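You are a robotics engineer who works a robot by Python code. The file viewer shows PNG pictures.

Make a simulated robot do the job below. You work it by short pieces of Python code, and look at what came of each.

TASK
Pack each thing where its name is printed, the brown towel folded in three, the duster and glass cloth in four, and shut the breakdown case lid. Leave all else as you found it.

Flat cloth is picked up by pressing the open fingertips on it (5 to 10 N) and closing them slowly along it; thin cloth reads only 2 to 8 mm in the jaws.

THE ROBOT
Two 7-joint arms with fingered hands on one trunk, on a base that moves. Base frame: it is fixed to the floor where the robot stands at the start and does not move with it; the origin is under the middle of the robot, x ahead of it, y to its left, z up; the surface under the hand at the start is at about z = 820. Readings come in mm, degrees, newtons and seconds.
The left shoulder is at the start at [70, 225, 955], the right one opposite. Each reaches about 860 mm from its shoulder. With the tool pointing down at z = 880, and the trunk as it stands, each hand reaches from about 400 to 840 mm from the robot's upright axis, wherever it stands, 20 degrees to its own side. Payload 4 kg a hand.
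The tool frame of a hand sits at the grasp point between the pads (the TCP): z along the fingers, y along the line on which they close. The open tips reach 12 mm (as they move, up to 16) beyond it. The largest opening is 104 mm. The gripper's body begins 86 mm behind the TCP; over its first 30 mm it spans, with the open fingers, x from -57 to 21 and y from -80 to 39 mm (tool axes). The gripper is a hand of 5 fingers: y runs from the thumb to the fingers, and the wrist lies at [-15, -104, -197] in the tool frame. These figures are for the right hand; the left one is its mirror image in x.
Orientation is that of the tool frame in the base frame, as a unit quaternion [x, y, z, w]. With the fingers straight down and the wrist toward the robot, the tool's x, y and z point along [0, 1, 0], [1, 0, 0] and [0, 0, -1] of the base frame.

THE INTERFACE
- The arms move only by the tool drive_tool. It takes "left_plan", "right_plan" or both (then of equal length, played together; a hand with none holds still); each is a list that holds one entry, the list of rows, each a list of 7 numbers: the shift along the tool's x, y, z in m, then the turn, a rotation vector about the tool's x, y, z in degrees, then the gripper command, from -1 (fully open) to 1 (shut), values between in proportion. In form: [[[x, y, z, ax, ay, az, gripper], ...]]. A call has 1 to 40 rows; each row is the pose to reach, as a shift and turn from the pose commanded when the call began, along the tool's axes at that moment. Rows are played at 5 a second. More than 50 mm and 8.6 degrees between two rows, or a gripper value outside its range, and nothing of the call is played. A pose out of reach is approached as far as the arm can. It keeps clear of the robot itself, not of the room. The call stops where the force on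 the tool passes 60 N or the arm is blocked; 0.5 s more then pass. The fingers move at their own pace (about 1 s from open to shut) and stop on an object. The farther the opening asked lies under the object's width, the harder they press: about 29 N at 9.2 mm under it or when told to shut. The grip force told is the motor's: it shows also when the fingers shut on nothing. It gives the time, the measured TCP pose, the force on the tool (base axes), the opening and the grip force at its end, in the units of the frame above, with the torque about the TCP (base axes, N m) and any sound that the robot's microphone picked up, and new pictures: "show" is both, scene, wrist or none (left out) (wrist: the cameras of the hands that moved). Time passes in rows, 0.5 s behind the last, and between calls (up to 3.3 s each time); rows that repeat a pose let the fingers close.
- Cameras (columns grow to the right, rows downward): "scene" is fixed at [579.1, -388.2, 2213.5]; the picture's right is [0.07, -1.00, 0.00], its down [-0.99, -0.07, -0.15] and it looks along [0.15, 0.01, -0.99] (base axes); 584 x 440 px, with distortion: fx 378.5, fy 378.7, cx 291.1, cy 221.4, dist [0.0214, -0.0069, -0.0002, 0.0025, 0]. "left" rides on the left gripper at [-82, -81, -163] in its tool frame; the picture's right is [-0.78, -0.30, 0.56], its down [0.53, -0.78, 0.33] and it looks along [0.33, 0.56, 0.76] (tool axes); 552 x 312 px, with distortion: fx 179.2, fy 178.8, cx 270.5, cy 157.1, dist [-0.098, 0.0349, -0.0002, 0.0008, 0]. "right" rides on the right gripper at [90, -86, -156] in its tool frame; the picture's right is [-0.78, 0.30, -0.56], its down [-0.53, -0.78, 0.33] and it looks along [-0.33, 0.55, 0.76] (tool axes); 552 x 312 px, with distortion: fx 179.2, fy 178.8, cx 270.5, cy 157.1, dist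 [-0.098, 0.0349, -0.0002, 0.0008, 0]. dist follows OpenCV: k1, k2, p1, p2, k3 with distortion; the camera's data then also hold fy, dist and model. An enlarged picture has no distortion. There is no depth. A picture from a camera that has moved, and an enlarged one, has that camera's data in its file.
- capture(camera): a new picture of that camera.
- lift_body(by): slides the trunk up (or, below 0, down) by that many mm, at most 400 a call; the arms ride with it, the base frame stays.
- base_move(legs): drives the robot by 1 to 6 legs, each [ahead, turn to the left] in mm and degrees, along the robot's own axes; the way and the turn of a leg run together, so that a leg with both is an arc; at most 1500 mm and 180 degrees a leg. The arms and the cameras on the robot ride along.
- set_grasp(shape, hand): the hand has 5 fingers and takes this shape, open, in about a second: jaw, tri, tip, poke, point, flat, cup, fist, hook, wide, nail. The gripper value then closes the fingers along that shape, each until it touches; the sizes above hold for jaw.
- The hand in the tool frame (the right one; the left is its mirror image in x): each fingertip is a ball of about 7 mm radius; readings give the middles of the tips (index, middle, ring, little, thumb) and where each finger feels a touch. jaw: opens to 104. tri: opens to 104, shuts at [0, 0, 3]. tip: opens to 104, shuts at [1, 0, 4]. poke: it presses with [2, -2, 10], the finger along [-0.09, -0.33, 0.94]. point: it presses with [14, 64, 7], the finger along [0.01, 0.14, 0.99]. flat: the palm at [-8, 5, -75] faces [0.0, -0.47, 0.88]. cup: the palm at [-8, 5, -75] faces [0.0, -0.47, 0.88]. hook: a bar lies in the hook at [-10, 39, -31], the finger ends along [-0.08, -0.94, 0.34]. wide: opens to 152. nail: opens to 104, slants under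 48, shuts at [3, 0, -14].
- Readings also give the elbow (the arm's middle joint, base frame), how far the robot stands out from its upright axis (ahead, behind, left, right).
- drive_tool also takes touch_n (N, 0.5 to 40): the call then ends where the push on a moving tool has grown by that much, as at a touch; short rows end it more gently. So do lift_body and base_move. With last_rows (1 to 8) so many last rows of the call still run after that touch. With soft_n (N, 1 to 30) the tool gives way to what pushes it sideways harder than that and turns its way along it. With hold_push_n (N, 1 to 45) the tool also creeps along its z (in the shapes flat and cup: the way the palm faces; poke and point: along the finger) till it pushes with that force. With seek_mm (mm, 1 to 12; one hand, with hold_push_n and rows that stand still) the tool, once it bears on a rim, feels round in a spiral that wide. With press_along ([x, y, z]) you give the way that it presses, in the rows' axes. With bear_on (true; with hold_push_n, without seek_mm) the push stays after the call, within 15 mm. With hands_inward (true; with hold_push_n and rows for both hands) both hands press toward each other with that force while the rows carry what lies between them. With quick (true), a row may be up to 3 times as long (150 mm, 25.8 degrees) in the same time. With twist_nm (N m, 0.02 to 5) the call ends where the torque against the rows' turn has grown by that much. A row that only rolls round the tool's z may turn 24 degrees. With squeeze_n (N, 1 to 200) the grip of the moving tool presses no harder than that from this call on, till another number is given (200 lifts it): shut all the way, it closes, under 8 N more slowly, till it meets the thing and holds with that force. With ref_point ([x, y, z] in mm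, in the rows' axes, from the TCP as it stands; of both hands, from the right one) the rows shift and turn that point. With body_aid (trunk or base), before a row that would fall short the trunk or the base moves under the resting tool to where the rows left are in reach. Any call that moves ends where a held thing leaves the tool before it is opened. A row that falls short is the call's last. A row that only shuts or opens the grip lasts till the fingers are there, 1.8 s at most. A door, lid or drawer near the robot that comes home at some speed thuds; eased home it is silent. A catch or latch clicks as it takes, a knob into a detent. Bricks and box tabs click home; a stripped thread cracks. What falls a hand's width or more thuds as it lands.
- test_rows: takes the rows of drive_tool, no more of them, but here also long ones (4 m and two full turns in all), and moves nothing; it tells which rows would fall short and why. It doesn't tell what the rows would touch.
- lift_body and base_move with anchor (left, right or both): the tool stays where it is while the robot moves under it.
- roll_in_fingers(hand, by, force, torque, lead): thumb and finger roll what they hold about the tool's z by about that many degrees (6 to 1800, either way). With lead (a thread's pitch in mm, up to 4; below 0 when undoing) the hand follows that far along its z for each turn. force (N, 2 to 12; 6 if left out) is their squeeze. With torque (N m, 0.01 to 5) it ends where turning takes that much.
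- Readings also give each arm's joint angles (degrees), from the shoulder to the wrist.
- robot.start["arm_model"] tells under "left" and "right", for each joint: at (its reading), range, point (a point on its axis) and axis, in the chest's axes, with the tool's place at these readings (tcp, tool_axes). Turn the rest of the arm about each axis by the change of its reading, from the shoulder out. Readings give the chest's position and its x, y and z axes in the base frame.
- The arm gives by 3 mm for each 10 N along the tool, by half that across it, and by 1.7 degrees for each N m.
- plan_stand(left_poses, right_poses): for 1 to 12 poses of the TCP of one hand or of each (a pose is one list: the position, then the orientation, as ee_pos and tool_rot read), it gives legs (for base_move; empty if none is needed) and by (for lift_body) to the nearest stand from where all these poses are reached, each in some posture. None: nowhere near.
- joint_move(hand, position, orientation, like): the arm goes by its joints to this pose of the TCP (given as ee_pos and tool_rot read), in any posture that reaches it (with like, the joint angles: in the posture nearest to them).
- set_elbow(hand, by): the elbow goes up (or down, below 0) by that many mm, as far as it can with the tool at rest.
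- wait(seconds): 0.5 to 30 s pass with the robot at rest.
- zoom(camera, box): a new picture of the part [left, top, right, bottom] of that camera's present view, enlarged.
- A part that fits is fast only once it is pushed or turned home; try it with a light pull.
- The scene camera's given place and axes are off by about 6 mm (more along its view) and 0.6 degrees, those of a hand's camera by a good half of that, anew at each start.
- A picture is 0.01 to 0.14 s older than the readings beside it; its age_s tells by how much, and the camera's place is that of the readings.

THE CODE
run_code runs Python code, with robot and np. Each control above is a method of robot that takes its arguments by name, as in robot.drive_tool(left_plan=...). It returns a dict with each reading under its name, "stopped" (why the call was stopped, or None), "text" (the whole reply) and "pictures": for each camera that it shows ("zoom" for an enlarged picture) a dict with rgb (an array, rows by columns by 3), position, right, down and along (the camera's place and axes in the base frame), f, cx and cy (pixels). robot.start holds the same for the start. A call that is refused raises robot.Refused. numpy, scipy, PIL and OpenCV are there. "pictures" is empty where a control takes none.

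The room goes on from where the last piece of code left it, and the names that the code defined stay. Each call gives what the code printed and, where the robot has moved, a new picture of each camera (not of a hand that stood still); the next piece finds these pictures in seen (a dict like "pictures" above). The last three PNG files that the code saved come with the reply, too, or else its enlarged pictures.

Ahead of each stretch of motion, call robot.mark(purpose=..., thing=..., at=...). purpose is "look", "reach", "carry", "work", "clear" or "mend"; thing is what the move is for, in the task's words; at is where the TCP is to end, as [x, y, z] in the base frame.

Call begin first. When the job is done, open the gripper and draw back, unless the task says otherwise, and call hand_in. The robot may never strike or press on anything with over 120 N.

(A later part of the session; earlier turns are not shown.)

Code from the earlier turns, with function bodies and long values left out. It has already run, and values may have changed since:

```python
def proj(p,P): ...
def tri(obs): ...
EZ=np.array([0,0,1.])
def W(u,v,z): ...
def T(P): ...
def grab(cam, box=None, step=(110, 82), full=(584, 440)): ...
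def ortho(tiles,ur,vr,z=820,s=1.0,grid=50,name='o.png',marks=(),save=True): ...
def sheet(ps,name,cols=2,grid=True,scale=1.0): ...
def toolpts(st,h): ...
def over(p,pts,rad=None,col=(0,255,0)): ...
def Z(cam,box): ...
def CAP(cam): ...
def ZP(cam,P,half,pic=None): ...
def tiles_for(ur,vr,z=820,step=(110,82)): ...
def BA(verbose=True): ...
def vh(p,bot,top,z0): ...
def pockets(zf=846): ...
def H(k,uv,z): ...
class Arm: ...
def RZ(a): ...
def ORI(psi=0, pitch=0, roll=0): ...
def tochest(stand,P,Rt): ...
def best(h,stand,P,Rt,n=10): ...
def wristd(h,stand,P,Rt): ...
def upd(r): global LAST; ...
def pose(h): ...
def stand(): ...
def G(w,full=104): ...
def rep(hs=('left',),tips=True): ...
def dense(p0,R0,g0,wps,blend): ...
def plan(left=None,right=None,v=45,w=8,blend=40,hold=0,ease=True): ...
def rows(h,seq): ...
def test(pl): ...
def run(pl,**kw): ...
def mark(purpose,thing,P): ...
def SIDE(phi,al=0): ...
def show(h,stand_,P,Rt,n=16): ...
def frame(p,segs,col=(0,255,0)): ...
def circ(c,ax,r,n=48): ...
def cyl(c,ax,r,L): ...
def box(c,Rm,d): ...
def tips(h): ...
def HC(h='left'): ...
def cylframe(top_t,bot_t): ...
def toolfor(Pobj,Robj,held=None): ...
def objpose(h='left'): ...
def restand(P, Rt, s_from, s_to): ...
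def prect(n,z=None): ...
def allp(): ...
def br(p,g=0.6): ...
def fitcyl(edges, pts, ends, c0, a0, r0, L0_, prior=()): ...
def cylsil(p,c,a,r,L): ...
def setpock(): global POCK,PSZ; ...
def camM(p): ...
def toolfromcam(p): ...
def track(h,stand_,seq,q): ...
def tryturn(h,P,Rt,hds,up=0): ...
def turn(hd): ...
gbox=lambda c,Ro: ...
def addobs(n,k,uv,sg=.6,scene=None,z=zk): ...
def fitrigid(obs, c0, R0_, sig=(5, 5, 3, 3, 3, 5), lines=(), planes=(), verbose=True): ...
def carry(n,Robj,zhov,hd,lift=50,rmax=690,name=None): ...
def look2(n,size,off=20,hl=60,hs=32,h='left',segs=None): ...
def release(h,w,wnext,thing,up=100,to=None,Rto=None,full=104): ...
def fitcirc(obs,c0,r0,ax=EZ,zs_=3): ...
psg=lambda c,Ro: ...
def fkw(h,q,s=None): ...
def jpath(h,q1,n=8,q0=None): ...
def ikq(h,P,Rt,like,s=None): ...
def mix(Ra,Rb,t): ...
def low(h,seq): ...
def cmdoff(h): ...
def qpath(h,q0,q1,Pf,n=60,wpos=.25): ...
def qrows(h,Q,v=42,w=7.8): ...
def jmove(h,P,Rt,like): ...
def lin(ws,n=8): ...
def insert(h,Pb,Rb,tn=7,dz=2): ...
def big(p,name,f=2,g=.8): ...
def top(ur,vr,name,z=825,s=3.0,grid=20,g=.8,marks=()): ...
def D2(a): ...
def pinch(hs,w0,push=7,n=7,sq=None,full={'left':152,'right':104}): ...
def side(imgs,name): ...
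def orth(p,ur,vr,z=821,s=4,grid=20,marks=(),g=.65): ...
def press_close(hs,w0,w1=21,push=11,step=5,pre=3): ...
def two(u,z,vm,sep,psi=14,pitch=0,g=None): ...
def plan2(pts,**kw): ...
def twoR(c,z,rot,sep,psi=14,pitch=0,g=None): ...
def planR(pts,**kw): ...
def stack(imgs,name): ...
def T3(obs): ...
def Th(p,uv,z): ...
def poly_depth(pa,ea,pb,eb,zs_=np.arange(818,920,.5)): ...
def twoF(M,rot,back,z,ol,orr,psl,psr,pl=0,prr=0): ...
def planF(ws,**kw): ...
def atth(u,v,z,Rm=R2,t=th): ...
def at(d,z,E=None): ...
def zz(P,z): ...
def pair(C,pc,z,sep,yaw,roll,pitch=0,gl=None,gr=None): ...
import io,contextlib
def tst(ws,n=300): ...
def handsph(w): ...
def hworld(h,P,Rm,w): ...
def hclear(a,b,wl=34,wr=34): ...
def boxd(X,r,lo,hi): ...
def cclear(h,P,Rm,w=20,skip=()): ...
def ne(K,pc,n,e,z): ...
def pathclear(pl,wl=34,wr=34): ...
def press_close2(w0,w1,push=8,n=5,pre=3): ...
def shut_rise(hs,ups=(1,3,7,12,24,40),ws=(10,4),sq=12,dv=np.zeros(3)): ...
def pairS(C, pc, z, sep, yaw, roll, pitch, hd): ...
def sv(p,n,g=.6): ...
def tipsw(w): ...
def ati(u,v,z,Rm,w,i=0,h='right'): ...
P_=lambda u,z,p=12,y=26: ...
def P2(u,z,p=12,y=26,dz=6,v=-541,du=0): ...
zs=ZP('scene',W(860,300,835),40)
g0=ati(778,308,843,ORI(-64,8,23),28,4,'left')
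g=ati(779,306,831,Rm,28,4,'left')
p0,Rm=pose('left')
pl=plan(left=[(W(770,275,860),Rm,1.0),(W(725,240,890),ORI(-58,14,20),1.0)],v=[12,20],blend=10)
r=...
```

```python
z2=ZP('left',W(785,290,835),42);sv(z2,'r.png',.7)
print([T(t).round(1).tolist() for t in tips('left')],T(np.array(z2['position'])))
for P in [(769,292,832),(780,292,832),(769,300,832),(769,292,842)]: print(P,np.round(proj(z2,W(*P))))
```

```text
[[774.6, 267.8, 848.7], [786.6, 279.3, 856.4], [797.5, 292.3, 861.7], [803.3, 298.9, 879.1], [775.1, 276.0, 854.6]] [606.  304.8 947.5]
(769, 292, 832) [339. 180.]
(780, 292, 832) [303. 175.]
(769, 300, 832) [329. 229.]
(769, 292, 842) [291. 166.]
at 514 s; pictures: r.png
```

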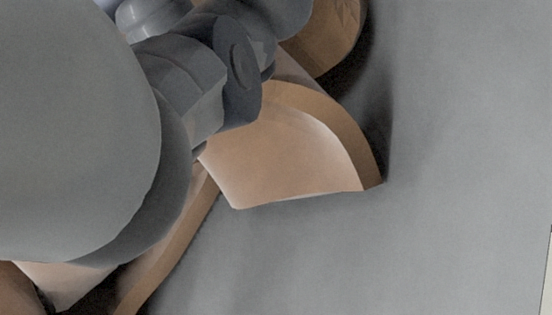

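```python
Rm=ORI(35,6,0)
pl=plan(left=[(W(765,255,900),ORI(-45,12,14),G(25,152)),(W(775,225,915),Rm,G(40,152))],v=[20,20],w=8,blend=15);r=test(pl)
g=(W(797,240,840),Rm,G(40,152));print([T(g[0]+Rm@(t*[-1,1,1])).round().tolist() for t in tipsw(40)])
pl2={'left':pl['left']+[g]};r=test(pl2)
```

```text
14 rows: every row is in reach
left fingertips at the last pose, as now bent (base frame): [[808.0, 93.0, 913.0], [799.0, 109.0, 915.0], [789.0, 123.0, 915.0], [783.0, 137.0, 928.0], [801.0, 98.0, 917.0]]
[[823.0, 251.0, 839.0], [813.0, 265.0, 839.0], [804.0, 278.0, 843.0], [796.0, 291.0, 855.0], [774.0, 224.0, 834.0]]
15 rows: every row is in reach
left fingertips at the last pose, as now bent (base frame): [[832.0, 105.0, 838.0], [823.0, 120.0, 840.0], [813.0, 134.0, 840.0], [807.0, 148.0, 853.0], [825.0, 109.0, 842.0]]
at 514 s; pictures: scene
```

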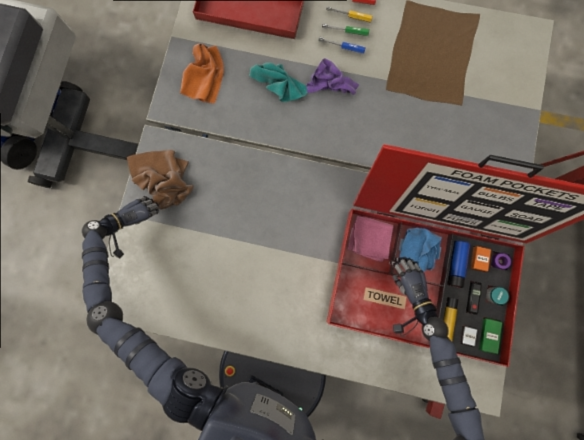

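```python
mark('reach','brown towel',pl['left'][-1][0]);r=run(pl)
rep(('left',))
z2=ZP('left',W(800,245,840),55);sv(z2,'r.png',.7)
z1=ZP('scene',W(830,270,845),30);sv(z1,'s.png',.7)
```

```text
t 517.7 stopped: None stand [160.9, -278.4, -14.8, 1183.8]
left uvz [773.  225.3 916.9] psi 35.2 z [0.09, 0.06, -0.99] F [-0.4 -0.7 -0.3] w 37.8 gf 0.1 q [-38, 83, 30, 97, 44, -59, 67] elb [364.0, 241.0, 1148.0]
   tips [[-5.7, 25.6, 3.7], [11.5, 26.6, 4.0], [28.0, 28.4, 0.0], [41.9, 28.1, -12.8], [-0.4, -27.2, 3.0]]
    left joints allow a turn about the tool's z of [110.0, -100.0]
at 518 s; pictures: scene, left, r.png, s.png
```

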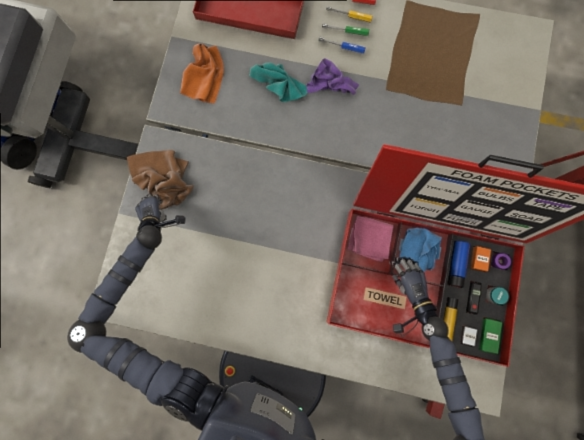

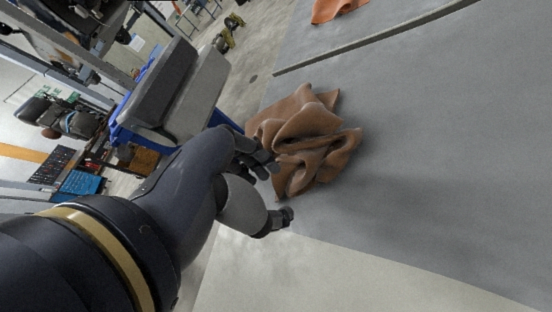

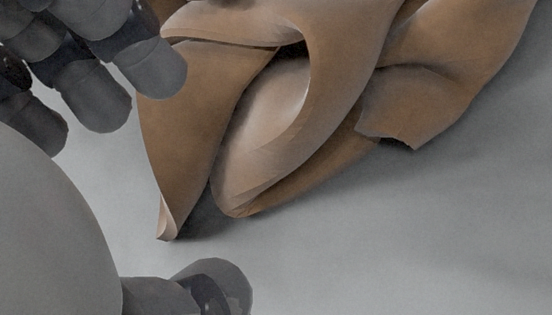

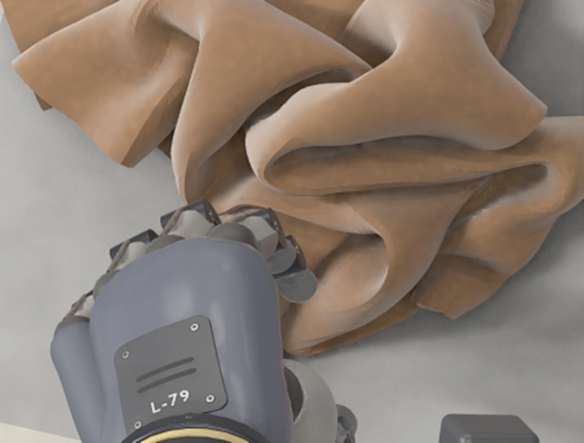

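```python
poly_depth(z2,[(302,48),(310,75),(303,105),(285,130),(262,148)],zs,[(390,302),(402,312),(405,328),(397,343),(380,354),(360,364)],np.arange(820,900,.5))
print([Th(z2,p,822).round().tolist() for p in [(240,216),(290,200),(340,172),(378,145)]])
print(T3([(zs,(447,358)),(z2,(414,150))]))
```

```text
(302, 48) [827.  230.7 860.5] 0.0
(310, 75) [809.2 211.5 886.5] 0.1
(303, 105) [804.4 217.2 877. ] 0.1
(285, 130) [799.7 225.7 869. ] 0.1
(262, 148) [794.5 232.4 867.5] 0.1
[[783.0, 263.0, 822.0], [790.0, 247.0, 822.0], [801.0, 231.0, 822.0], [811.0, 220.0, 822.0]]
(array([810.3, 208.9, 822.5]), array([0., 0.]))
at 518 s; pictures: none, as the robot has not moved
```

```python
Rm=ORI(42,6,0)
pl=plan(left=[(W(796,229,885),Rm,G(46,152)),(W(799,233,846),Rm,G(46,152))],v=[20,14],blend=10)
pl['left']+= [(W(799,233,846),Rm,G(30,152)),(W(799,233,846),Rm,G(15,152)),(W(799,233,846),Rm,1.0)]
r=test(pl)
if 'every row' in r['text']:
    mark('reach','brown towel',pl['left'][-1][0]);r=run(pl,squeeze_n=25)
    rep(('left',))
    z2=ZP('left',W(800,235,845),55);sv(z2,'r.png',.7)
```

```text
10 rows: every row is in reach
left fingertips at the last pose, as now bent (base frame): [[851.0, 109.0, 844.0], [843.0, 124.0, 844.0], [834.0, 139.0, 848.0], [827.0, 151.0, 860.0], [803.0, 86.0, 839.0]]
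t 521.7 stopped: None stand [160.9, -278.4, -14.8, 1183.7]
left uvz [799.6 232.3 845.4] psi 41.9 z [0.08, 0.07, -0.99] F [-0.4 -0.8 -0.2] w 9.6 gf 25.1 q [-57, 106, 18, 85, 46, -41, 99] elb [454.0, 204.0, 1220.0]
   tips [[-6.5, 10.0, 2.5], [10.5, 10.0, 2.7], [27.6, 8.0, -0.1], [42.9, 9.3, -11.9], [-1.3, -3.5, -0.5]]
    left_mean force [-0.55, -0.66, 0.06]
    right_mean force [-0.33, 0.1, 0.36]
    left joints allow a turn about the tool's z of [40.0, -50.0]
at 522 s; pictures: scene, left, r.png
```

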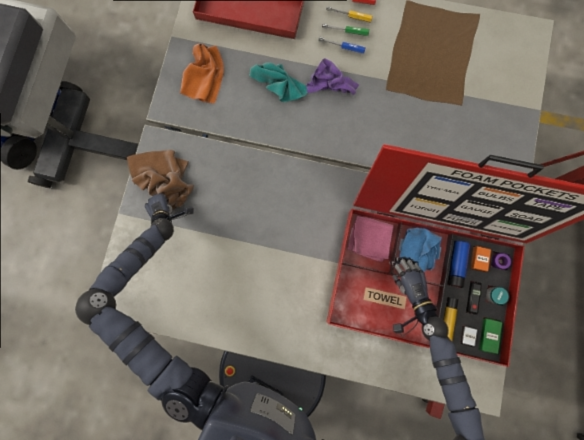

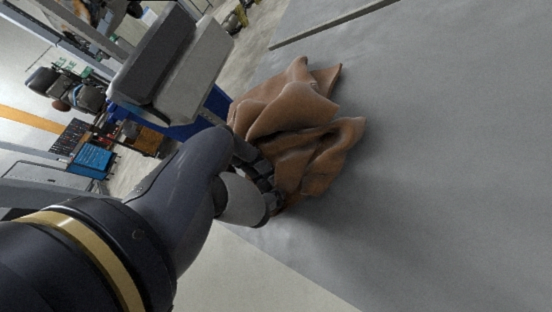

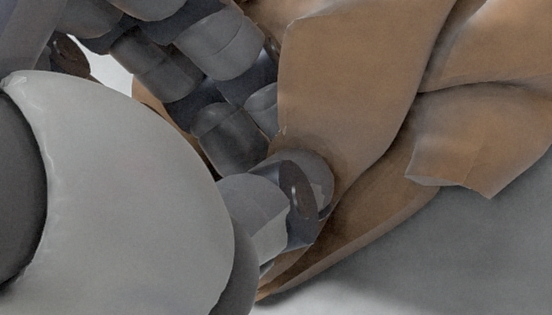

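```python
pl=plan(left=[(W(765,200,875),ORI(40,8,0),1.0),(W(640,75,895),ORI(35,10,0),1.0),(W(545,-20,900),ORI(32,8,0),1.0)],v=[20,32,32],blend=30);r=test(pl)
if 'every row' in r['text']:
    mark('carry','brown towel',pl['left'][-1][0]);r=run(pl)
    rep(('left',))
    o=top((450,1020),(-120,440),'t1.png',z=830,s=1.8,grid=20,g=.7)
```

```text
14 rows: left hand would fall short: row 11, 12, 13, 14 (row 11: joint 4 at its end (1 is at the shoulder); short by 20.0 mm and 1.0 degrees; the last pose is in reach with the trunk moved by 100.0 mm; with body_aid the robot looks for a place from which the rows are in reach)
left fingertips at the last pose, as now bent (base frame): [[546.0, -106.0, 898.0], [539.0, -94.0, 899.0], [528.0, -80.0, 901.0], [523.0, -66.0, 913.0], [530.0, -110.0, 899.0]]
at 522 s; pictures: scene
```

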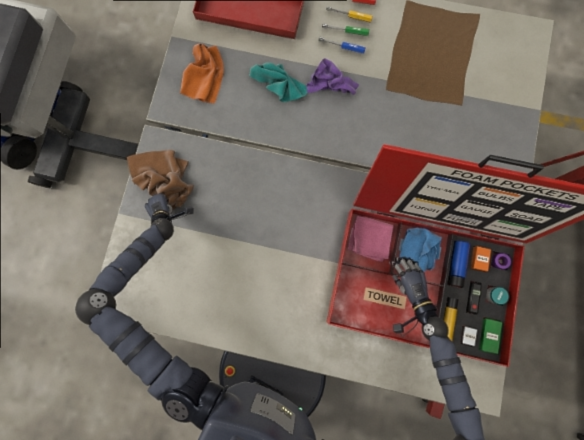

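```python
pl=plan(left=[(W(765,200,875),ORI(40,8,0),1.0),(W(650,80,895),ORI(28,8,0),1.0)],v=[20,32],blend=30);r=test(pl)
if 'every row' in r['text']:
    mark('carry','brown towel',pl['left'][-1][0]);r=run(pl)
    if not r.get('stopped'):
        r=upd(robot.base_move(legs=[[0,40.0]],anchor='left'))
    rep(('left','right'))
    o=top((560,1020),(-20,440),'t1.png',z=830,s=2.2,grid=20,g=.7)
```

```text
10 rows: every row is in reach
left fingertips at the last pose, as now bent (base frame): [[666.0, -25.0, 893.0], [659.0, -13.0, 893.0], [650.0, 2.0, 896.0], [646.0, 17.0, 908.0], [649.0, -28.0, 893.0]]
t 526.4 stopped: None stand [160.8, -278.0, -10.2, 1183.5]
left uvz [650.   80.5 895.4] psi 28.1 z [0.12, 0.06, -0.99] F [-0.6 -1.2 -0.2] w 3.4 gf 25.0 q [-39, 84, 18, 132, 26, -74, 91] elb [325.0, 255.0, 1149.0]
   tips [[-1.0, 10.8, 4.2], [11.7, 7.7, 4.1], [27.9, 3.1, -0.3], [42.0, 4.6, -12.0], [0.2, -5.1, 0.5]]
right uvz [ 760.5 -553.5  966.2] psi 28.3 z [0.35, 0.35, -0.87] F [-0.1  0.3  0. ] w 39.4 gf 0.1 q [89, 55, -106, 93, 132, -10, -38] elb [347.0, -802.0, 1174.0]
   tips [[6.5, 27.4, 3.9], [-11.3, 26.9, 4.1], [-28.2, 27.6, -0.5], [-43.2, 28.8, -11.6], [0.0, -27.1, 2.8]]
    cut short leg 1
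at 527 s; pictures: scene, right, left, t1.png
```

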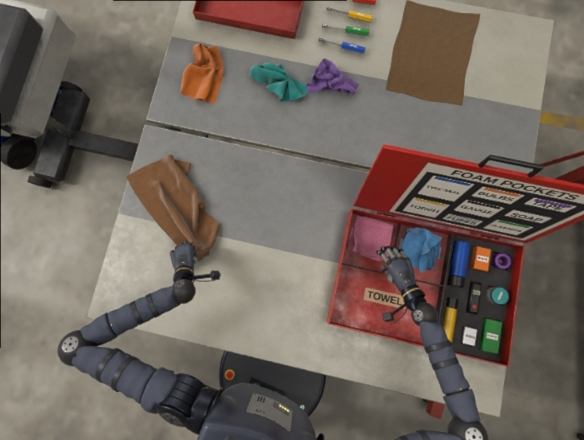

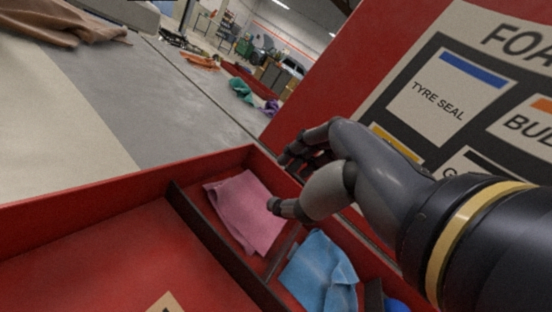

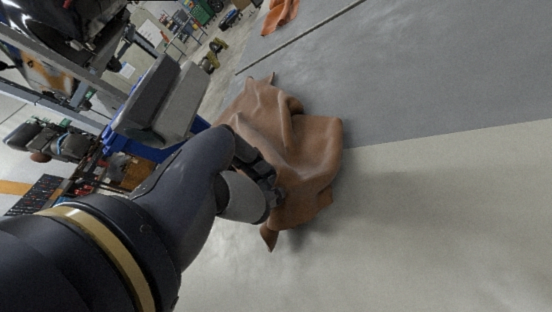

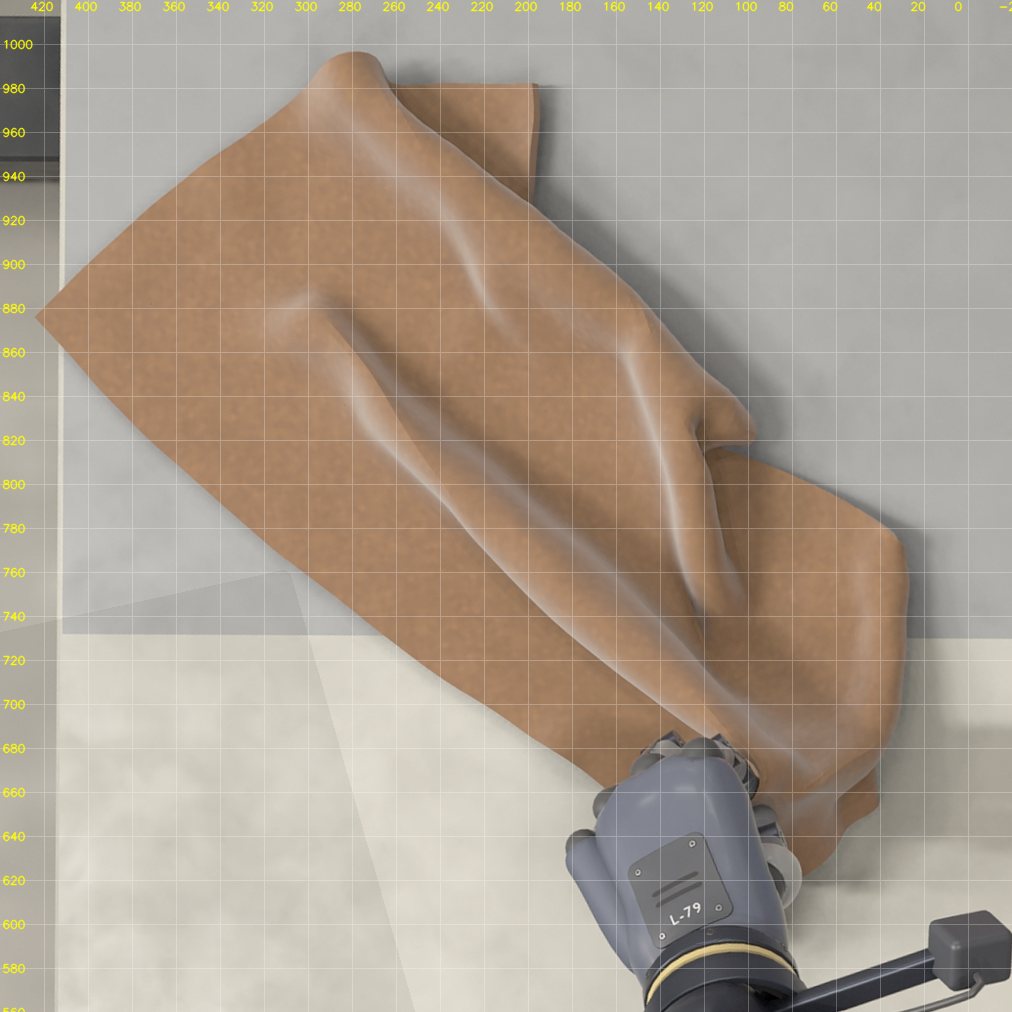

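```python
print(r['text'][:900])
for ps,pi_ in [(28,8),(0,0),(-30,0),(10,-15),(60,0),(90,0)]:
  for tgt in [(560,-60,900),(520,-140,900)]:
    pl=plan(left=[(W(*tgt),ORI(ps,pi_,0),1.0)],v=32)
    with contextlib.redirect_stdout(io.StringIO()): r2=test(pl)
    print(ps,pi_,tgt,r2['text'][:200].split('\n')[0])
```

```text
clock: 526.4
left_ee_pos: [654.5, -25.6, 895.4]
left_tool_rot: [0.581, 0.811, 0.055, 0.038]
left_wrist_force: [-0.8, -1.1, -0.2]
left_wrist_torque: [0.19, -0.22, 0.16]
left_width: 3.4
left_gripper_force: 25.0
left_shape: wide
left_fingertips: [[-1.0, 10.8, 4.2], [11.7, 7.7, 4.1], [27.9, 3.1, -0.3], [42.0, 4.6, -12.0], [0.2, -5.1, 0.5]]
left_joint angles: [-38.7, 83.9, 17.7, 132.0, 25.9, -74.0, 91.2]
left_elbow: [362.0, 199.0, 1149.0]
right_ee_pos: [661.1, -669.1, 966.2]
right_tool_rot: [0.546, 0.797, 0.243, 0.087]
right_wrist_force: [-0.1, 0.3, 0.0]
right_wrist_torque: [-0.15, 0.24, 0.05]
right_width: 39.4
right_gripper_force: 0.1
right_shape: jaw
right_fingertips: [[6.5, 27.4, 3.9], [-11.3, 26.9, 4.1], [-28.2, 27.6, -0.5], [-43.2, 28.8, -11.6], [0.0, -27.1, 2.8]]
right_joint angles: [88.9, 54.6, -105.9, 92.9, 131.7, -9.6, -37.7]
right_elbow: [213.0, -848.0, 1174.0]
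trunk travel left (do
28 8 (560, -60, 900) left hand would fall short: row 4, 5, 6, 7 (row 4: joint 4 at its end (1 is at the shoulder); short by 14.0 mm and 0.0 degrees; the last pose is in reach with the trunk moved by 100.0 mm; with body_ai
28 8 (520, -140, 900) left hand would fall short: row 4, 5, 6, 7, 8, 9, 10 (row 4: joint 4 at its end (1 is at the shoulder); short by 10.0 mm and 0.0 degrees; the last pose is in reach with the trunk moved by 100.0 mm; wi
0 0 (560, -60, 900) left hand would fall short: row 5, 6, 7 (row 5: joint 4 at its end (1 is at the shoulder); short by 30.0 mm and 5.0 degrees; the last pose is in reach with the trunk moved by 100.0 mm; with body_aid t
0 0 (520, -140, 900) left hand would fall short: row 4, 5, 6, 7, 8, 9, 10 (row 4: joint 4 at its end (1 is at the shoulder); short by 5.0 mm and 0.0 degrees; the last pose is in reach with the trunk moved by 100.0 mm; wit
-30 0 (560, -60, 900) every row is in reach
-30 0 (520, -140, 900) left hand would fall short: row 5, 6, 7, 8, 9, 10 (row 5: joint 4 at its end (1 is at the shoulder); short by 28.0 mm and 6.0 degrees; the last pose is in reach with the trunk moved by 100.0 mm; with 
10 -15 (560, -60, 900) every row is in reach
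10 -15 (520, -140, 900) left hand would fall short: row 6, 7, 8, 9, 10 (row 6: joint 4 at its end (1 is at the shoulder); short by 20.0 mm and 2.0 degrees; the last pose is in reach with the trunk moved by 50.0 mm; with body
60 0 (560, -60, 900) every row is in reach
60 0 (520, -140, 900) left hand would fall short: row 10 (row 10: joint 6, 7 at its end (1 is at the shoulder); short by 13.0 mm and 2.0 degrees; the last pose is in reach with the trunk moved by -50.0 mm; with body_aid th
90 0 (560, -60, 900) left hand would fall short: row 9, 10 (row 9: joint 6, 7 at its end (1 is at the shoulder); short by 9.0 mm and 3.0 degrees; another posture of the arm reaches the last pose; with body_aid the robot l
90 0 (520, -140, 900) left hand would fall short: row 7, 8, 9, 10 (row 7: joint 6, 7 at its end (1 is at the shoulder); short by 7.0 mm and 2.0 degrees; another posture of the arm reaches the last pose; with body_aid the r
at 527 s; pictures: scene
```

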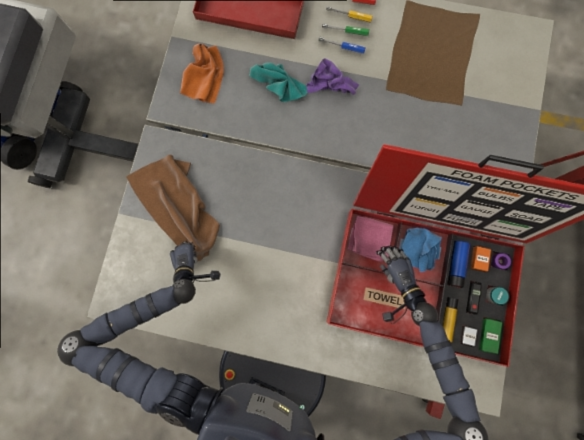

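```python
print(r['text'][900:])
print(robot.start['arm_model']['left'])
```

```text
wn, up): [-679.0, 261.0]
robot x, y, heading: [113.5, -301.6, -19.7]
stands out: [700.0, 270.0, 630.0, 560.0]
chest position: [113.8, -300.3, 1183.5]
chest axes: [[0.9426, -0.334, 0.0], [0.334, 0.9426, -0.0004], [0.0002, 0.0004, 1.0]]
cut short: leg 1
{'at': [72.43, 50.63, -23.03, 106.88, 63.02, -115.19, 30.74], 'range': [[-66.0, 170.0], [-23.0, 147.0], [-147.0, 147.0], [2.0, 144.0], [-164.0, 164.0], [-115.0, 115.0], [-172.0, 172.0]], 'point': [[69.8, 154.9, 0.1], [69.8, 224.9, 0.1], [129.7, 301.4, -18.8], [280.7, 475.1, -47.3], [331.9, 442.6, 33.7], [409.0, 345.2, 204.0], [442.1, 345.2, 160.1]], 'axis': [[0.0, -1.0, -0.0001], [0.3017, -0.0001, 0.9534], [-0.6047, -0.7731, 0.1913], [0.5603, -0.5836, -0.5877], [-0.366, 0.4621, -0.8078], [-0.408, -0.8598, -0.307], [-0.6011, -0.0001, 0.7992]], 'slides': [False, False, False, False, False, False, False], 'tcp': [513.3, 330.2, 6.7], 'tool_axes': [[-0.0006, 1.0, -0.0004], [1.0, 0.0006, -0.0009], [-0.0009, -0.0004, -1.0]]}
at 527 s; pictures: none, as the robot has not moved
```

```python
for ps,pi_ in [(40,-15),(30,-25),(50,-10),(20,-25),(45,-25)]:
  for tgt in [(520,-140,900),(490,-190,900),(520,-130,980),(480,-200,880)]:
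    pl=plan(left=[(W(585,-30,905),ORI(ps*.8+5,pi_*.7,0),1.0),(W(*tgt),ORI(ps,pi_,0),1.0)],v=32)
    with contextlib.redirect_stdout(io.StringIO()): r2=test(pl)
    print(ps,pi_,tgt,r2['text'][:150].split('\n')[0])
```

```text
40 -15 (520, -140, 900) left hand would fall short: row 9, 10 (row 9: joint 4 at its end (1 is at the shoulder); short by 24.0 mm and 1.0 degrees; the last pose is in reach w
40 -15 (490, -190, 900) left hand would fall short: row 8, 9, 10, 11, 12 (row 8: joint 4 at its end (1 is at the shoulder); short by 11.0 mm and 0.0 degrees; the last pose is
40 -15 (520, -130, 980) left hand would fall short: row 7, 8, 9, 10 (row 7: joint 4 at its end (1 is at the shoulder); short by 11.0 mm and 0.0 degrees; the last pose is in r
40 -15 (480, -200, 880) left hand would fall short: row 8, 9, 10, 11, 12 (row 8: joint 4 at its end (1 is at the shoulder); short by 21.0 mm and 0.0 degrees; another posture 
30 -25 (520, -140, 900) every row is in reach
30 -25 (490, -190, 900) every row is in reach
30 -25 (520, -130, 980) every row is in reach
30 -25 (480, -200, 880) every row is in reach
50 -10 (520, -140, 900) every row is in reach
50 -10 (490, -190, 900) left hand would fall short: row 9, 10, 11, 12 (row 9: joint 1, 4 at its end (1 is at the shoulder); short by 20.0 mm and 1.0 degrees; another posture 
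50 -10 (520, -130, 980) left hand would fall short: row 7, 8, 9, 10 (row 7: joint 4 at its end (1 is at the shoulder); short by 20.0 mm and 1.0 degrees; the last pose is in r
50 -10 (480, -200, 880) every row is in reach
20 -25 (520, -140, 900) every row is in reach
20 -25 (490, -190, 900) every row is in reach
20 -25 (520, -130, 980) every row is in reach
20 -25 (480, -200, 880) every row is in reach
45 -25 (520, -140, 900) every row is in reach
45 -25 (490, -190, 900) every row is in reach
45 -25 (520, -130, 980) every row is in reach
45 -25 (480, -200, 880) every row is in reach
at 527 s; pictures: scene
```

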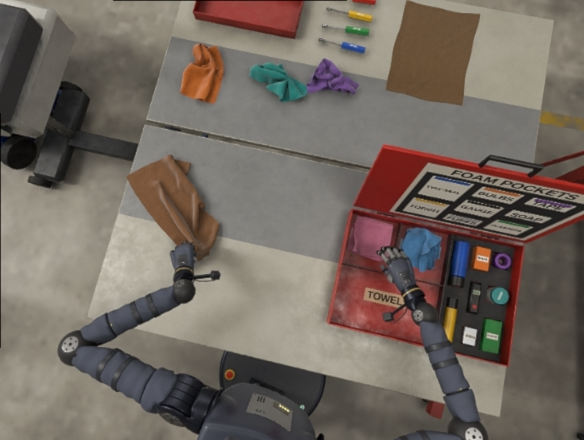

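```python
pl=plan(left=[(W(585,-30,905),ORI(29,-17,0),1.0),(W(490,-180,905),ORI(30,-25,0),1.0)],v=30);r=test(pl)
if 'every row' in r['text']:
    mark('carry','brown towel',pl['left'][-1][0]);r=run(pl)
    rep(('left',))
    o=top((400,860),(-260,260),'t1.png',z=830,s=2.0,grid=20,g=.7)
    a=HC('left');big(a,'l.png',2,.7)
```

```text
12 rows: every row is in reach
left fingertips at the last pose, as now bent (base frame): [[463.0, -256.0, 896.0], [456.0, -244.0, 898.0], [447.0, -230.0, 903.0], [449.0, -215.0, 913.0], [450.0, -259.0, 906.0]]
t 529.4 stopped: None stand [160.9, -278.5, -10.2, 1183.2]
left uvz [ 491.2 -181.5  904.7] psi 30.3 z [-0.37, -0.21, -0.9] F [ 1.4  0.  -1.7] w 0.0 gf 25.3 q [-61, 142, 45, 144, 74, -66, 144] elb [543.0, 75.0, 1301.0]
   tips [[-9.0, 12.2, 5.1], [10.5, 0.6, 0.0], [27.4, 2.4, 0.1], [41.5, 4.0, -12.6], [0.0, -1.0, -0.1]]
    left joints allow a turn about the tool's z of [0.0, -20.0]
at 530 s; pictures: scene, left, t1.png, l.png
```

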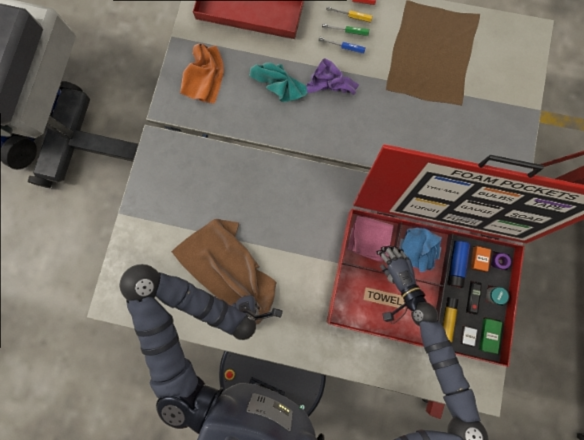

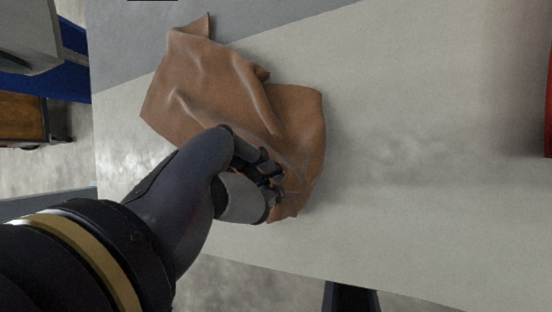

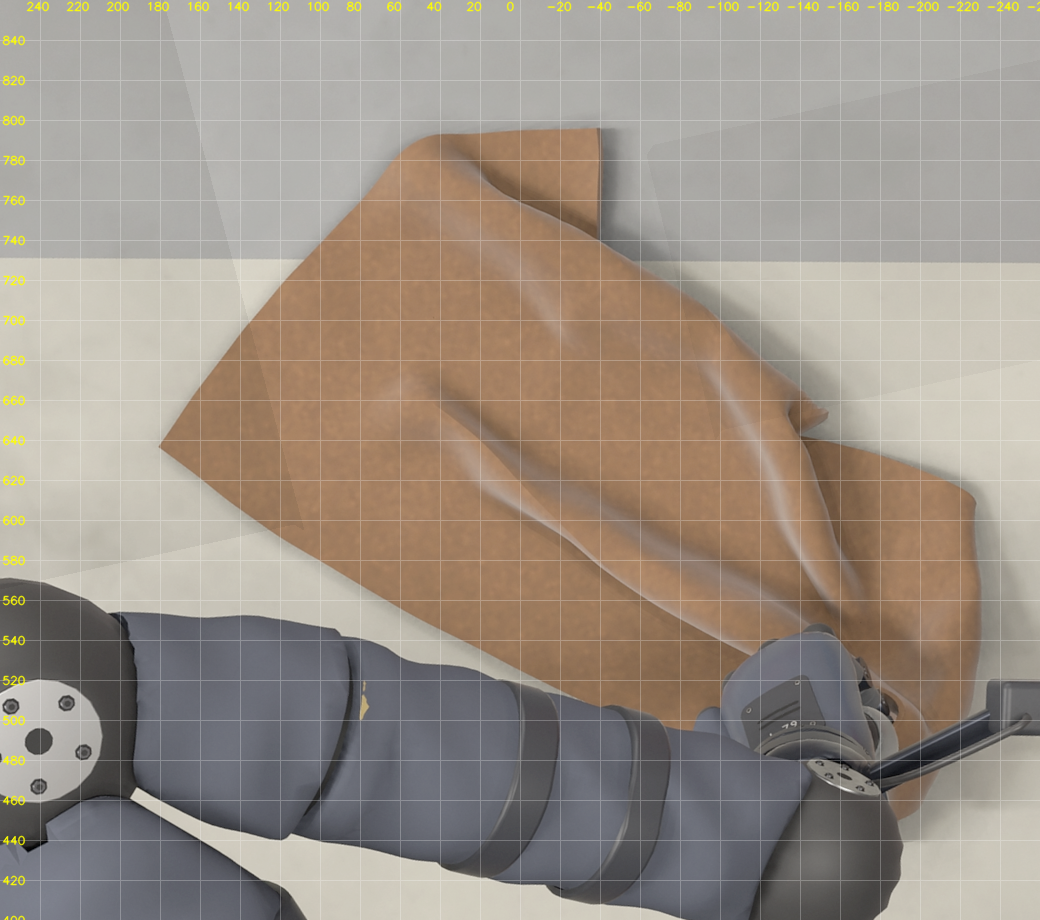

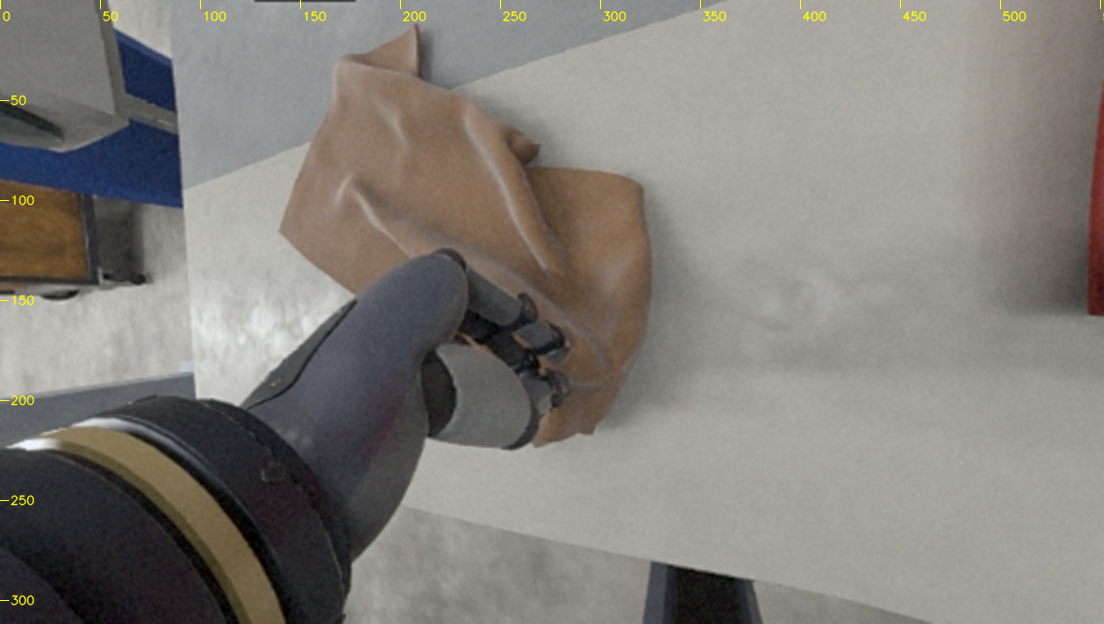

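```python
def virt(P,Rm,st):
    # pose as seen if the robot stood at st=(u,v,heading,chestz); mapped to the present stand
    s0=stand();d=s0[2]-st[2];Rz=RZ(d)
    return W(s0[0],s0[1],0)+Rz@(P-W(st[0],st[1],0))+EZ*(s0[3]-st[3]),Rz@Rm
def vt(h,P,Rm,st,n=230):
    p,r_=virt(P,Rm,st)
    with contextlib.redirect_stdout(io.StringIO()): r2=test({h:[(p,r_,0.0)]})
    return r2['text'][:n].split('\n')[0]
st=(161,-278,35,1183)
for ps in (-45,-30,-15): print('R',ps,vt('right',W(790,-33,835),ORI(ps,0,0),st))
for ps in (50,75,99): print('L',ps,vt('left',W(632,170,835),ORI(ps,0,0),st))
for ps in (-45,-30,-15):
  for pl_ in (50,75,99): print(ps,pl_,hclear((W(632,170,835),ORI(pl_,0,0)),(W(790,-33,835),ORI(ps,0,0)),35,35),hclear((W(632,170,835),ORI(pl_,0,0)),(W(785,-45,880),ORI(45,10,15)),35,35))
```

```text
R -45 every row is in reach
R -30 every row is in reach
R -15 every row is in reach
L 50 left hand would fall short: row 1 (row 1: joint 1, 2 at its end (1 is at the shoulder); short by 261.0 mm and 27.0 degrees; another posture of the arm reaches the last pose; with body_aid the robot looks for a place from which the
L 75 left hand would fall short: row 1 (row 1: joint 1, 2 at its end (1 is at the shoulder); short by 273.0 mm and 20.0 degrees; another posture of the arm reaches the last pose; with body_aid the robot looks for a place from which the
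L 99 left hand would fall short: row 1 (row 1: joint 1, 2 at its end (1 is at the shoulder); short by 284.0 mm and 29.0 degrees; another posture of the arm reaches the last pose; with body_aid the robot looks for a place from which the
-45 50 (np.float64(3.3), 32, 31) (np.float64(102.4), 32, 32)
-45 75 (np.float64(-20.7), 32, 31) (np.float64(117.9), 32, 20)
-45 99 (np.float64(-9.6), 31, 31) (np.float64(96.8), 31, 32)
-30 50 (np.float64(2.0), 32, 31) (np.float64(102.4), 32, 32)
-30 75 (np.float64(-3.1), 32, 31) (np.float64(117.9), 32, 20)
-30 99 (np.float64(-22.5), 32, 32) (np.float64(96.8), 31, 32)
-15 50 (np.float64(15.8), 32, 31) (np.float64(102.4), 32, 32)
-15 75 (np.float64(-12.5), 32, 32) (np.float64(117.9), 32, 20)
-15 99 (np.float64(-26.6), 32, 32) (np.float64(96.8), 31, 32)
at 530 s; pictures: scene
```

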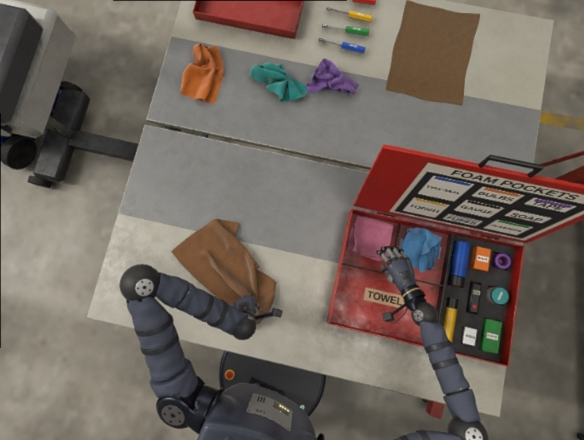

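```python
p0,Rl=pose('left');pr,Rr=pose('right')
Rr2=ORI(-80,0,0)
pl=plan(left=[(p0,Rl,G(30,152)),(W(530,-170,965),ORI(30,-22,0),G(45,152)),(W(600,-190,1000),ORI(25,-15,0),G(50,152))],
        right=[(pr,Rr,G(40,104)),(W(765,-556,968),ORI(-15,15,5),G(40,104)),(W(772,-556,965),Rr2,G(40,104))],v=[2,25,30],w=8,blend=10)
print(len(pl['left']),pathclear(pl,45,40),min(cclear('right',p[0],p[1],40)[::-1] for p in pl['right']));r=test(pl)
if 'every row' in r['text']:
    mark('clear','brown towel',pl['left'][-1][0]);r=run(pl)
    rep(('left','right'),False)
    print(hclear((W(850,-190,960),ORI(15,0,0)),pose('right'),50,40))
```

```text
17 (np.float64(143.9), 13) (76.7, 'divU')
17 rows: right hand would fall short: row 5, 6, 7, 8, 9, 10, 11, 12, 13, 14, 15, 16, 17 (row 5: joint 3, 5 at its end (1 is at the shoulder); short by 2.0 mm and 10.0 degrees; another posture of the arm reaches the last pose; with body_aid the robot looks for a place from which the rows are in reach)
left fingertips at the last pose, as now bent (base frame): [[570.0, -290.0, 993.0], [557.0, -274.0, 999.0], [553.0, -257.0, 1000.0], [554.0, -242.0, 1011.0], [559.0, -284.0, 1001.0]]
right fingertips at the last pose, as now bent (base frame): [[678.0, -700.0, 961.0], [661.0, -700.0, 961.0], [644.0, -701.
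at 530 s; pictures: scene
```

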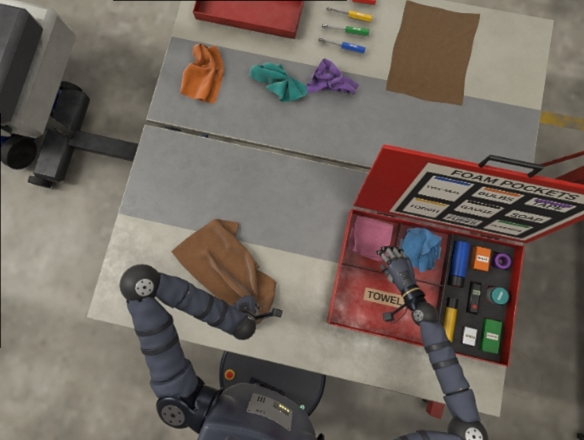

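```python
pl=plan(left=[(p0,Rl,G(30,152)),(W(530,-170,965),ORI(30,-22,0),G(45,152)),(W(600,-190,1000),ORI(25,-15,0),G(50,152))],
        right=[(pr,ORI(26,16,5),G(40,104)),(W(765,-556,968),ORI(5,0,0),G(40,104)),(W(772,-556,965),Rr2,G(40,104))],v=[2,25,30],w=8,blend=10)
print(len(pl['left']),pathclear(pl,45,40),min(cclear('right',p[0],p[1],40)[::-1] for p in pl['right']));r=test(pl)
if 'every row' in r['text']:
    mark('clear','brown towel',pl['left'][-1][0]);r=run(pl)
    rep(('left','right'),False)
    print(hclear((W(850,-190,960),ORI(15,0,0)),pose('right'),50,40))
```

```text
18 (np.float64(148.9), 16) (78.2, 'divU')
18 rows: every row is in reach
left fingertips at the last pose, as now bent (base frame): [[570.0, -290.0, 993.0], [557.0, -274.0, 999.0], [553.0, -257.0, 1000.0], [554.0, -242.0, 1011.0], [559.0, -284.0, 1001.0]]
right fingertips at the last pose, as now bent (base frame): [[678.0, -700.0, 961.0], [661.0, -700.0, 961.0], [644.0, -701.0, 965.0], [629.0, -703.0, 977.0], [672.0, -646.0, 962.0]]
t 533.9 stopped: None stand [161.1, -277.9, -10.2, 1183.4]
left uvz [ 599.  -188.9 1000.8] psi 24.8 z [-0.23, -0.11, -0.97] F [ 0.1 -0.2 -1.4] w 48.0 gf 0.1 q [-47, 143, 50, 130, 88, -71, 120] elb [508.0, 78.0, 1358.0]
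right uvz [ 772.  -555.5  964.8] psi -80.2 z [-0.0, 0.0, -1.0] F [-1.7  1.3  0. ] w 39.4 gf 0.1 q [105, 12, -122, 68, 83, -90, 123] elb [493.0, -621.0, 1257.0]
    left joints allow a turn about the tool's z of [190.0, -40.0]
    right joints allow a turn about the tool's z of [50.0, -180.0]
(np.float64(99.9), 32, 31)
at 534 s; pictures: scene, right, left
```

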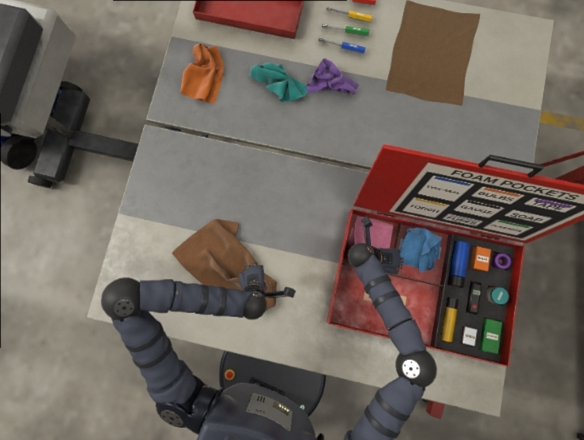

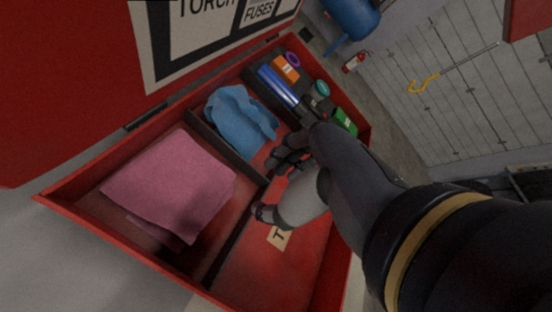

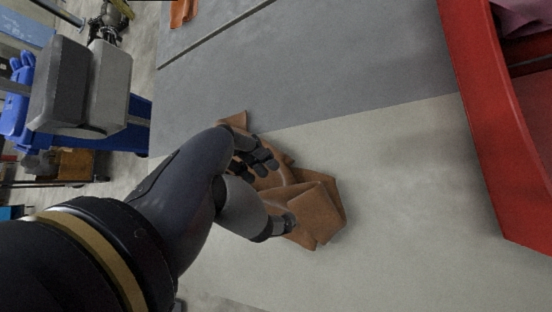

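```python
mark('reach','brown towel',W(600,260,990))
try:
    r=jmove('left',W(800,-150,1000),ORI(15,0,0),[75,25,-80,80,40,-80,60]);print(r.get('stopped'))
    rep(('left',),False)
    turn(35)
    rep(('left','right'),False)
    o=top((400,860),(-260,260),'t1.png',z=825,s=2.0,grid=20,g=.7)
    z3=ZP('right',W(785,-30,825),45);sv(z3,'r.png',.7)
    z2=ZP('left',W(637,170,825),40);sv(z2,'l.png',.7)
except robot.Refused as e: print('refused',e)
```

```text
None
t 538.4 stopped: None stand [161.0, -278.6, -10.2, 1183.5]
left uvz [ 800.1 -150.4 1000.6] psi 15.1 z [0.0, -0.0, -1.0] F [ 0.3 -0.5 -0.1] w 48.0 gf 0.0 q [78, 45, -71, 102, 47, -93, 75] elb [547.0, 104.0, 1137.0]
t 541.0 stopped: None stand [161.4, -278.7, 35.1, 1183.5]
left uvz [ 519.5  266.1 1000.2] psi 60.4 z [0.0, -0.0, -1.0] F [ 0.1 -0.2  0.8] w 48.0 gf 0.0 q [78, 45, -71, 102, 47, -93, 75] elb [160.0, 265.0, 1136.0]
right uvz [788.6 -39.7 964.4] psi -34.6 z [-0.0, 0.0, -1.0] F [-1.8  1.1 -0.8] w 39.4 gf 0.1 q [105, 12, -122, 68, 83, -90, 123] elb [638.0, -283.0, 1257.0]
at 541 s; pictures: scene, right, left, t1.png, r.png, l.png
```

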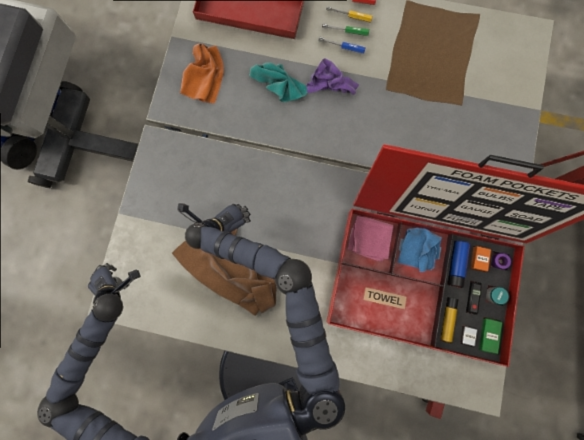

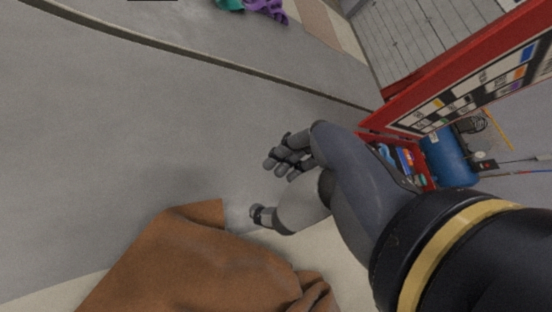

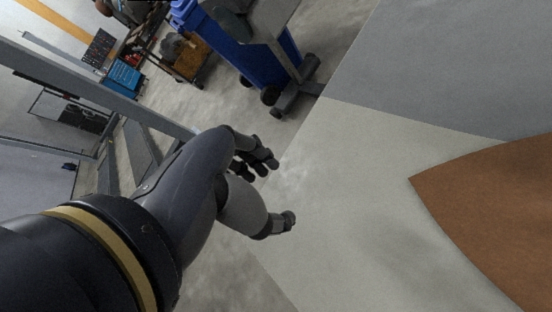

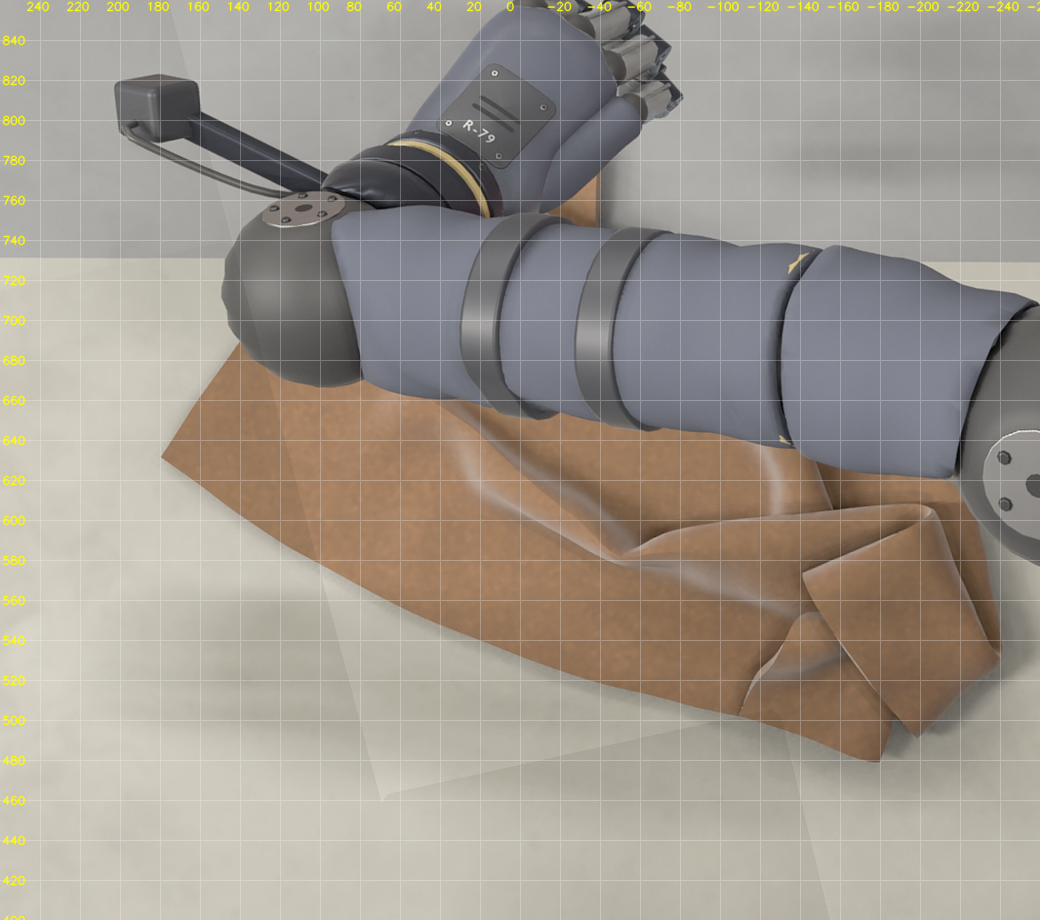

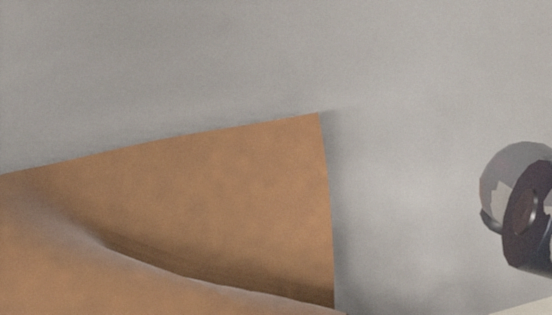

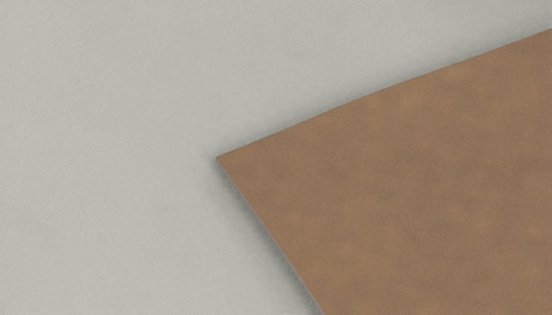

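```python
sc=T(np.array(CAP('scene')['position']));print(sc)
def scray(u,v,z0,z): return np.array([sc[0]+(u-sc[0])*(sc[2]-z)/(sc[2]-z0),sc[1]+(v-sc[1])*(sc[2]-z)/(sc[2]-z0),z]).round(1)
for z_ in (820,824,828,832,836,840): print(z_,'T2',Th(z3,(319,113),z_),scray(796,-39.5,830,z_),' edge',Th(z3,(333,250),z_),'| T1',Th(z2,(215,157),z_),scray(632,179.5,825,z_))
print([Th(z3,p,824).tolist() for p in [(160,140),(20,172),(110,240),(330,305)]])
print([Th(z2,p,824).tolist() for p in [(350,100),(550,28),(320,314)]])
```

```text
[ 634.1 -290.2 2230.3]
820 T2 [796.2 -43.4 820. ] [797.2 -37.7 820. ]  edge [757.4 -42.6 820. ] | T1 [632.5 180.5 820. ] [632.  181.2 820. ]
824 T2 [795.8 -41.9 824. ] [796.7 -38.4 824. ]  edge [757.6 -41.1 824. ] | T1 [631.6 180.3 824. ] [632.  179.8 824. ]
828 T2 [795.4 -40.4 828. ] [796.2 -39.1 828. ]  edge [757.7 -39.6 828. ] | T1 [630.6 180.  828. ] [632.  178.5 828. ]
832 T2 [795.1 -38.9 832. ] [795.8 -39.9 832. ]  edge [757.9 -38.2 832. ] | T1 [629.6 179.8 832. ] [632.  177.2 832. ]
836 T2 [794.7 -37.4 836. ] [795.3 -40.6 836. ]  edge [758.  -36.7 836. ] | T1 [628.7 179.5 836. ] [632.  175.8 836. ]
840 T2 [794.3 -35.9 840. ] [794.8 -41.3 840. ]  edge [758.2 -35.2 840. ] | T1 [627.7 179.3 840. ] [632.  174.5 840. ]
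[[794.8, 1.9, 824.0], [792.1, 34.7, 824.0], [772.0, 15.6, 824.0], [743.5, -38.4, 824.0]]
[[656.7, 164.5, 824.0], [687.8, 142.1, 824.0], [607.7, 148.4, 824.0]]
at 541 s; pictures: none, as the robot has not moved
```

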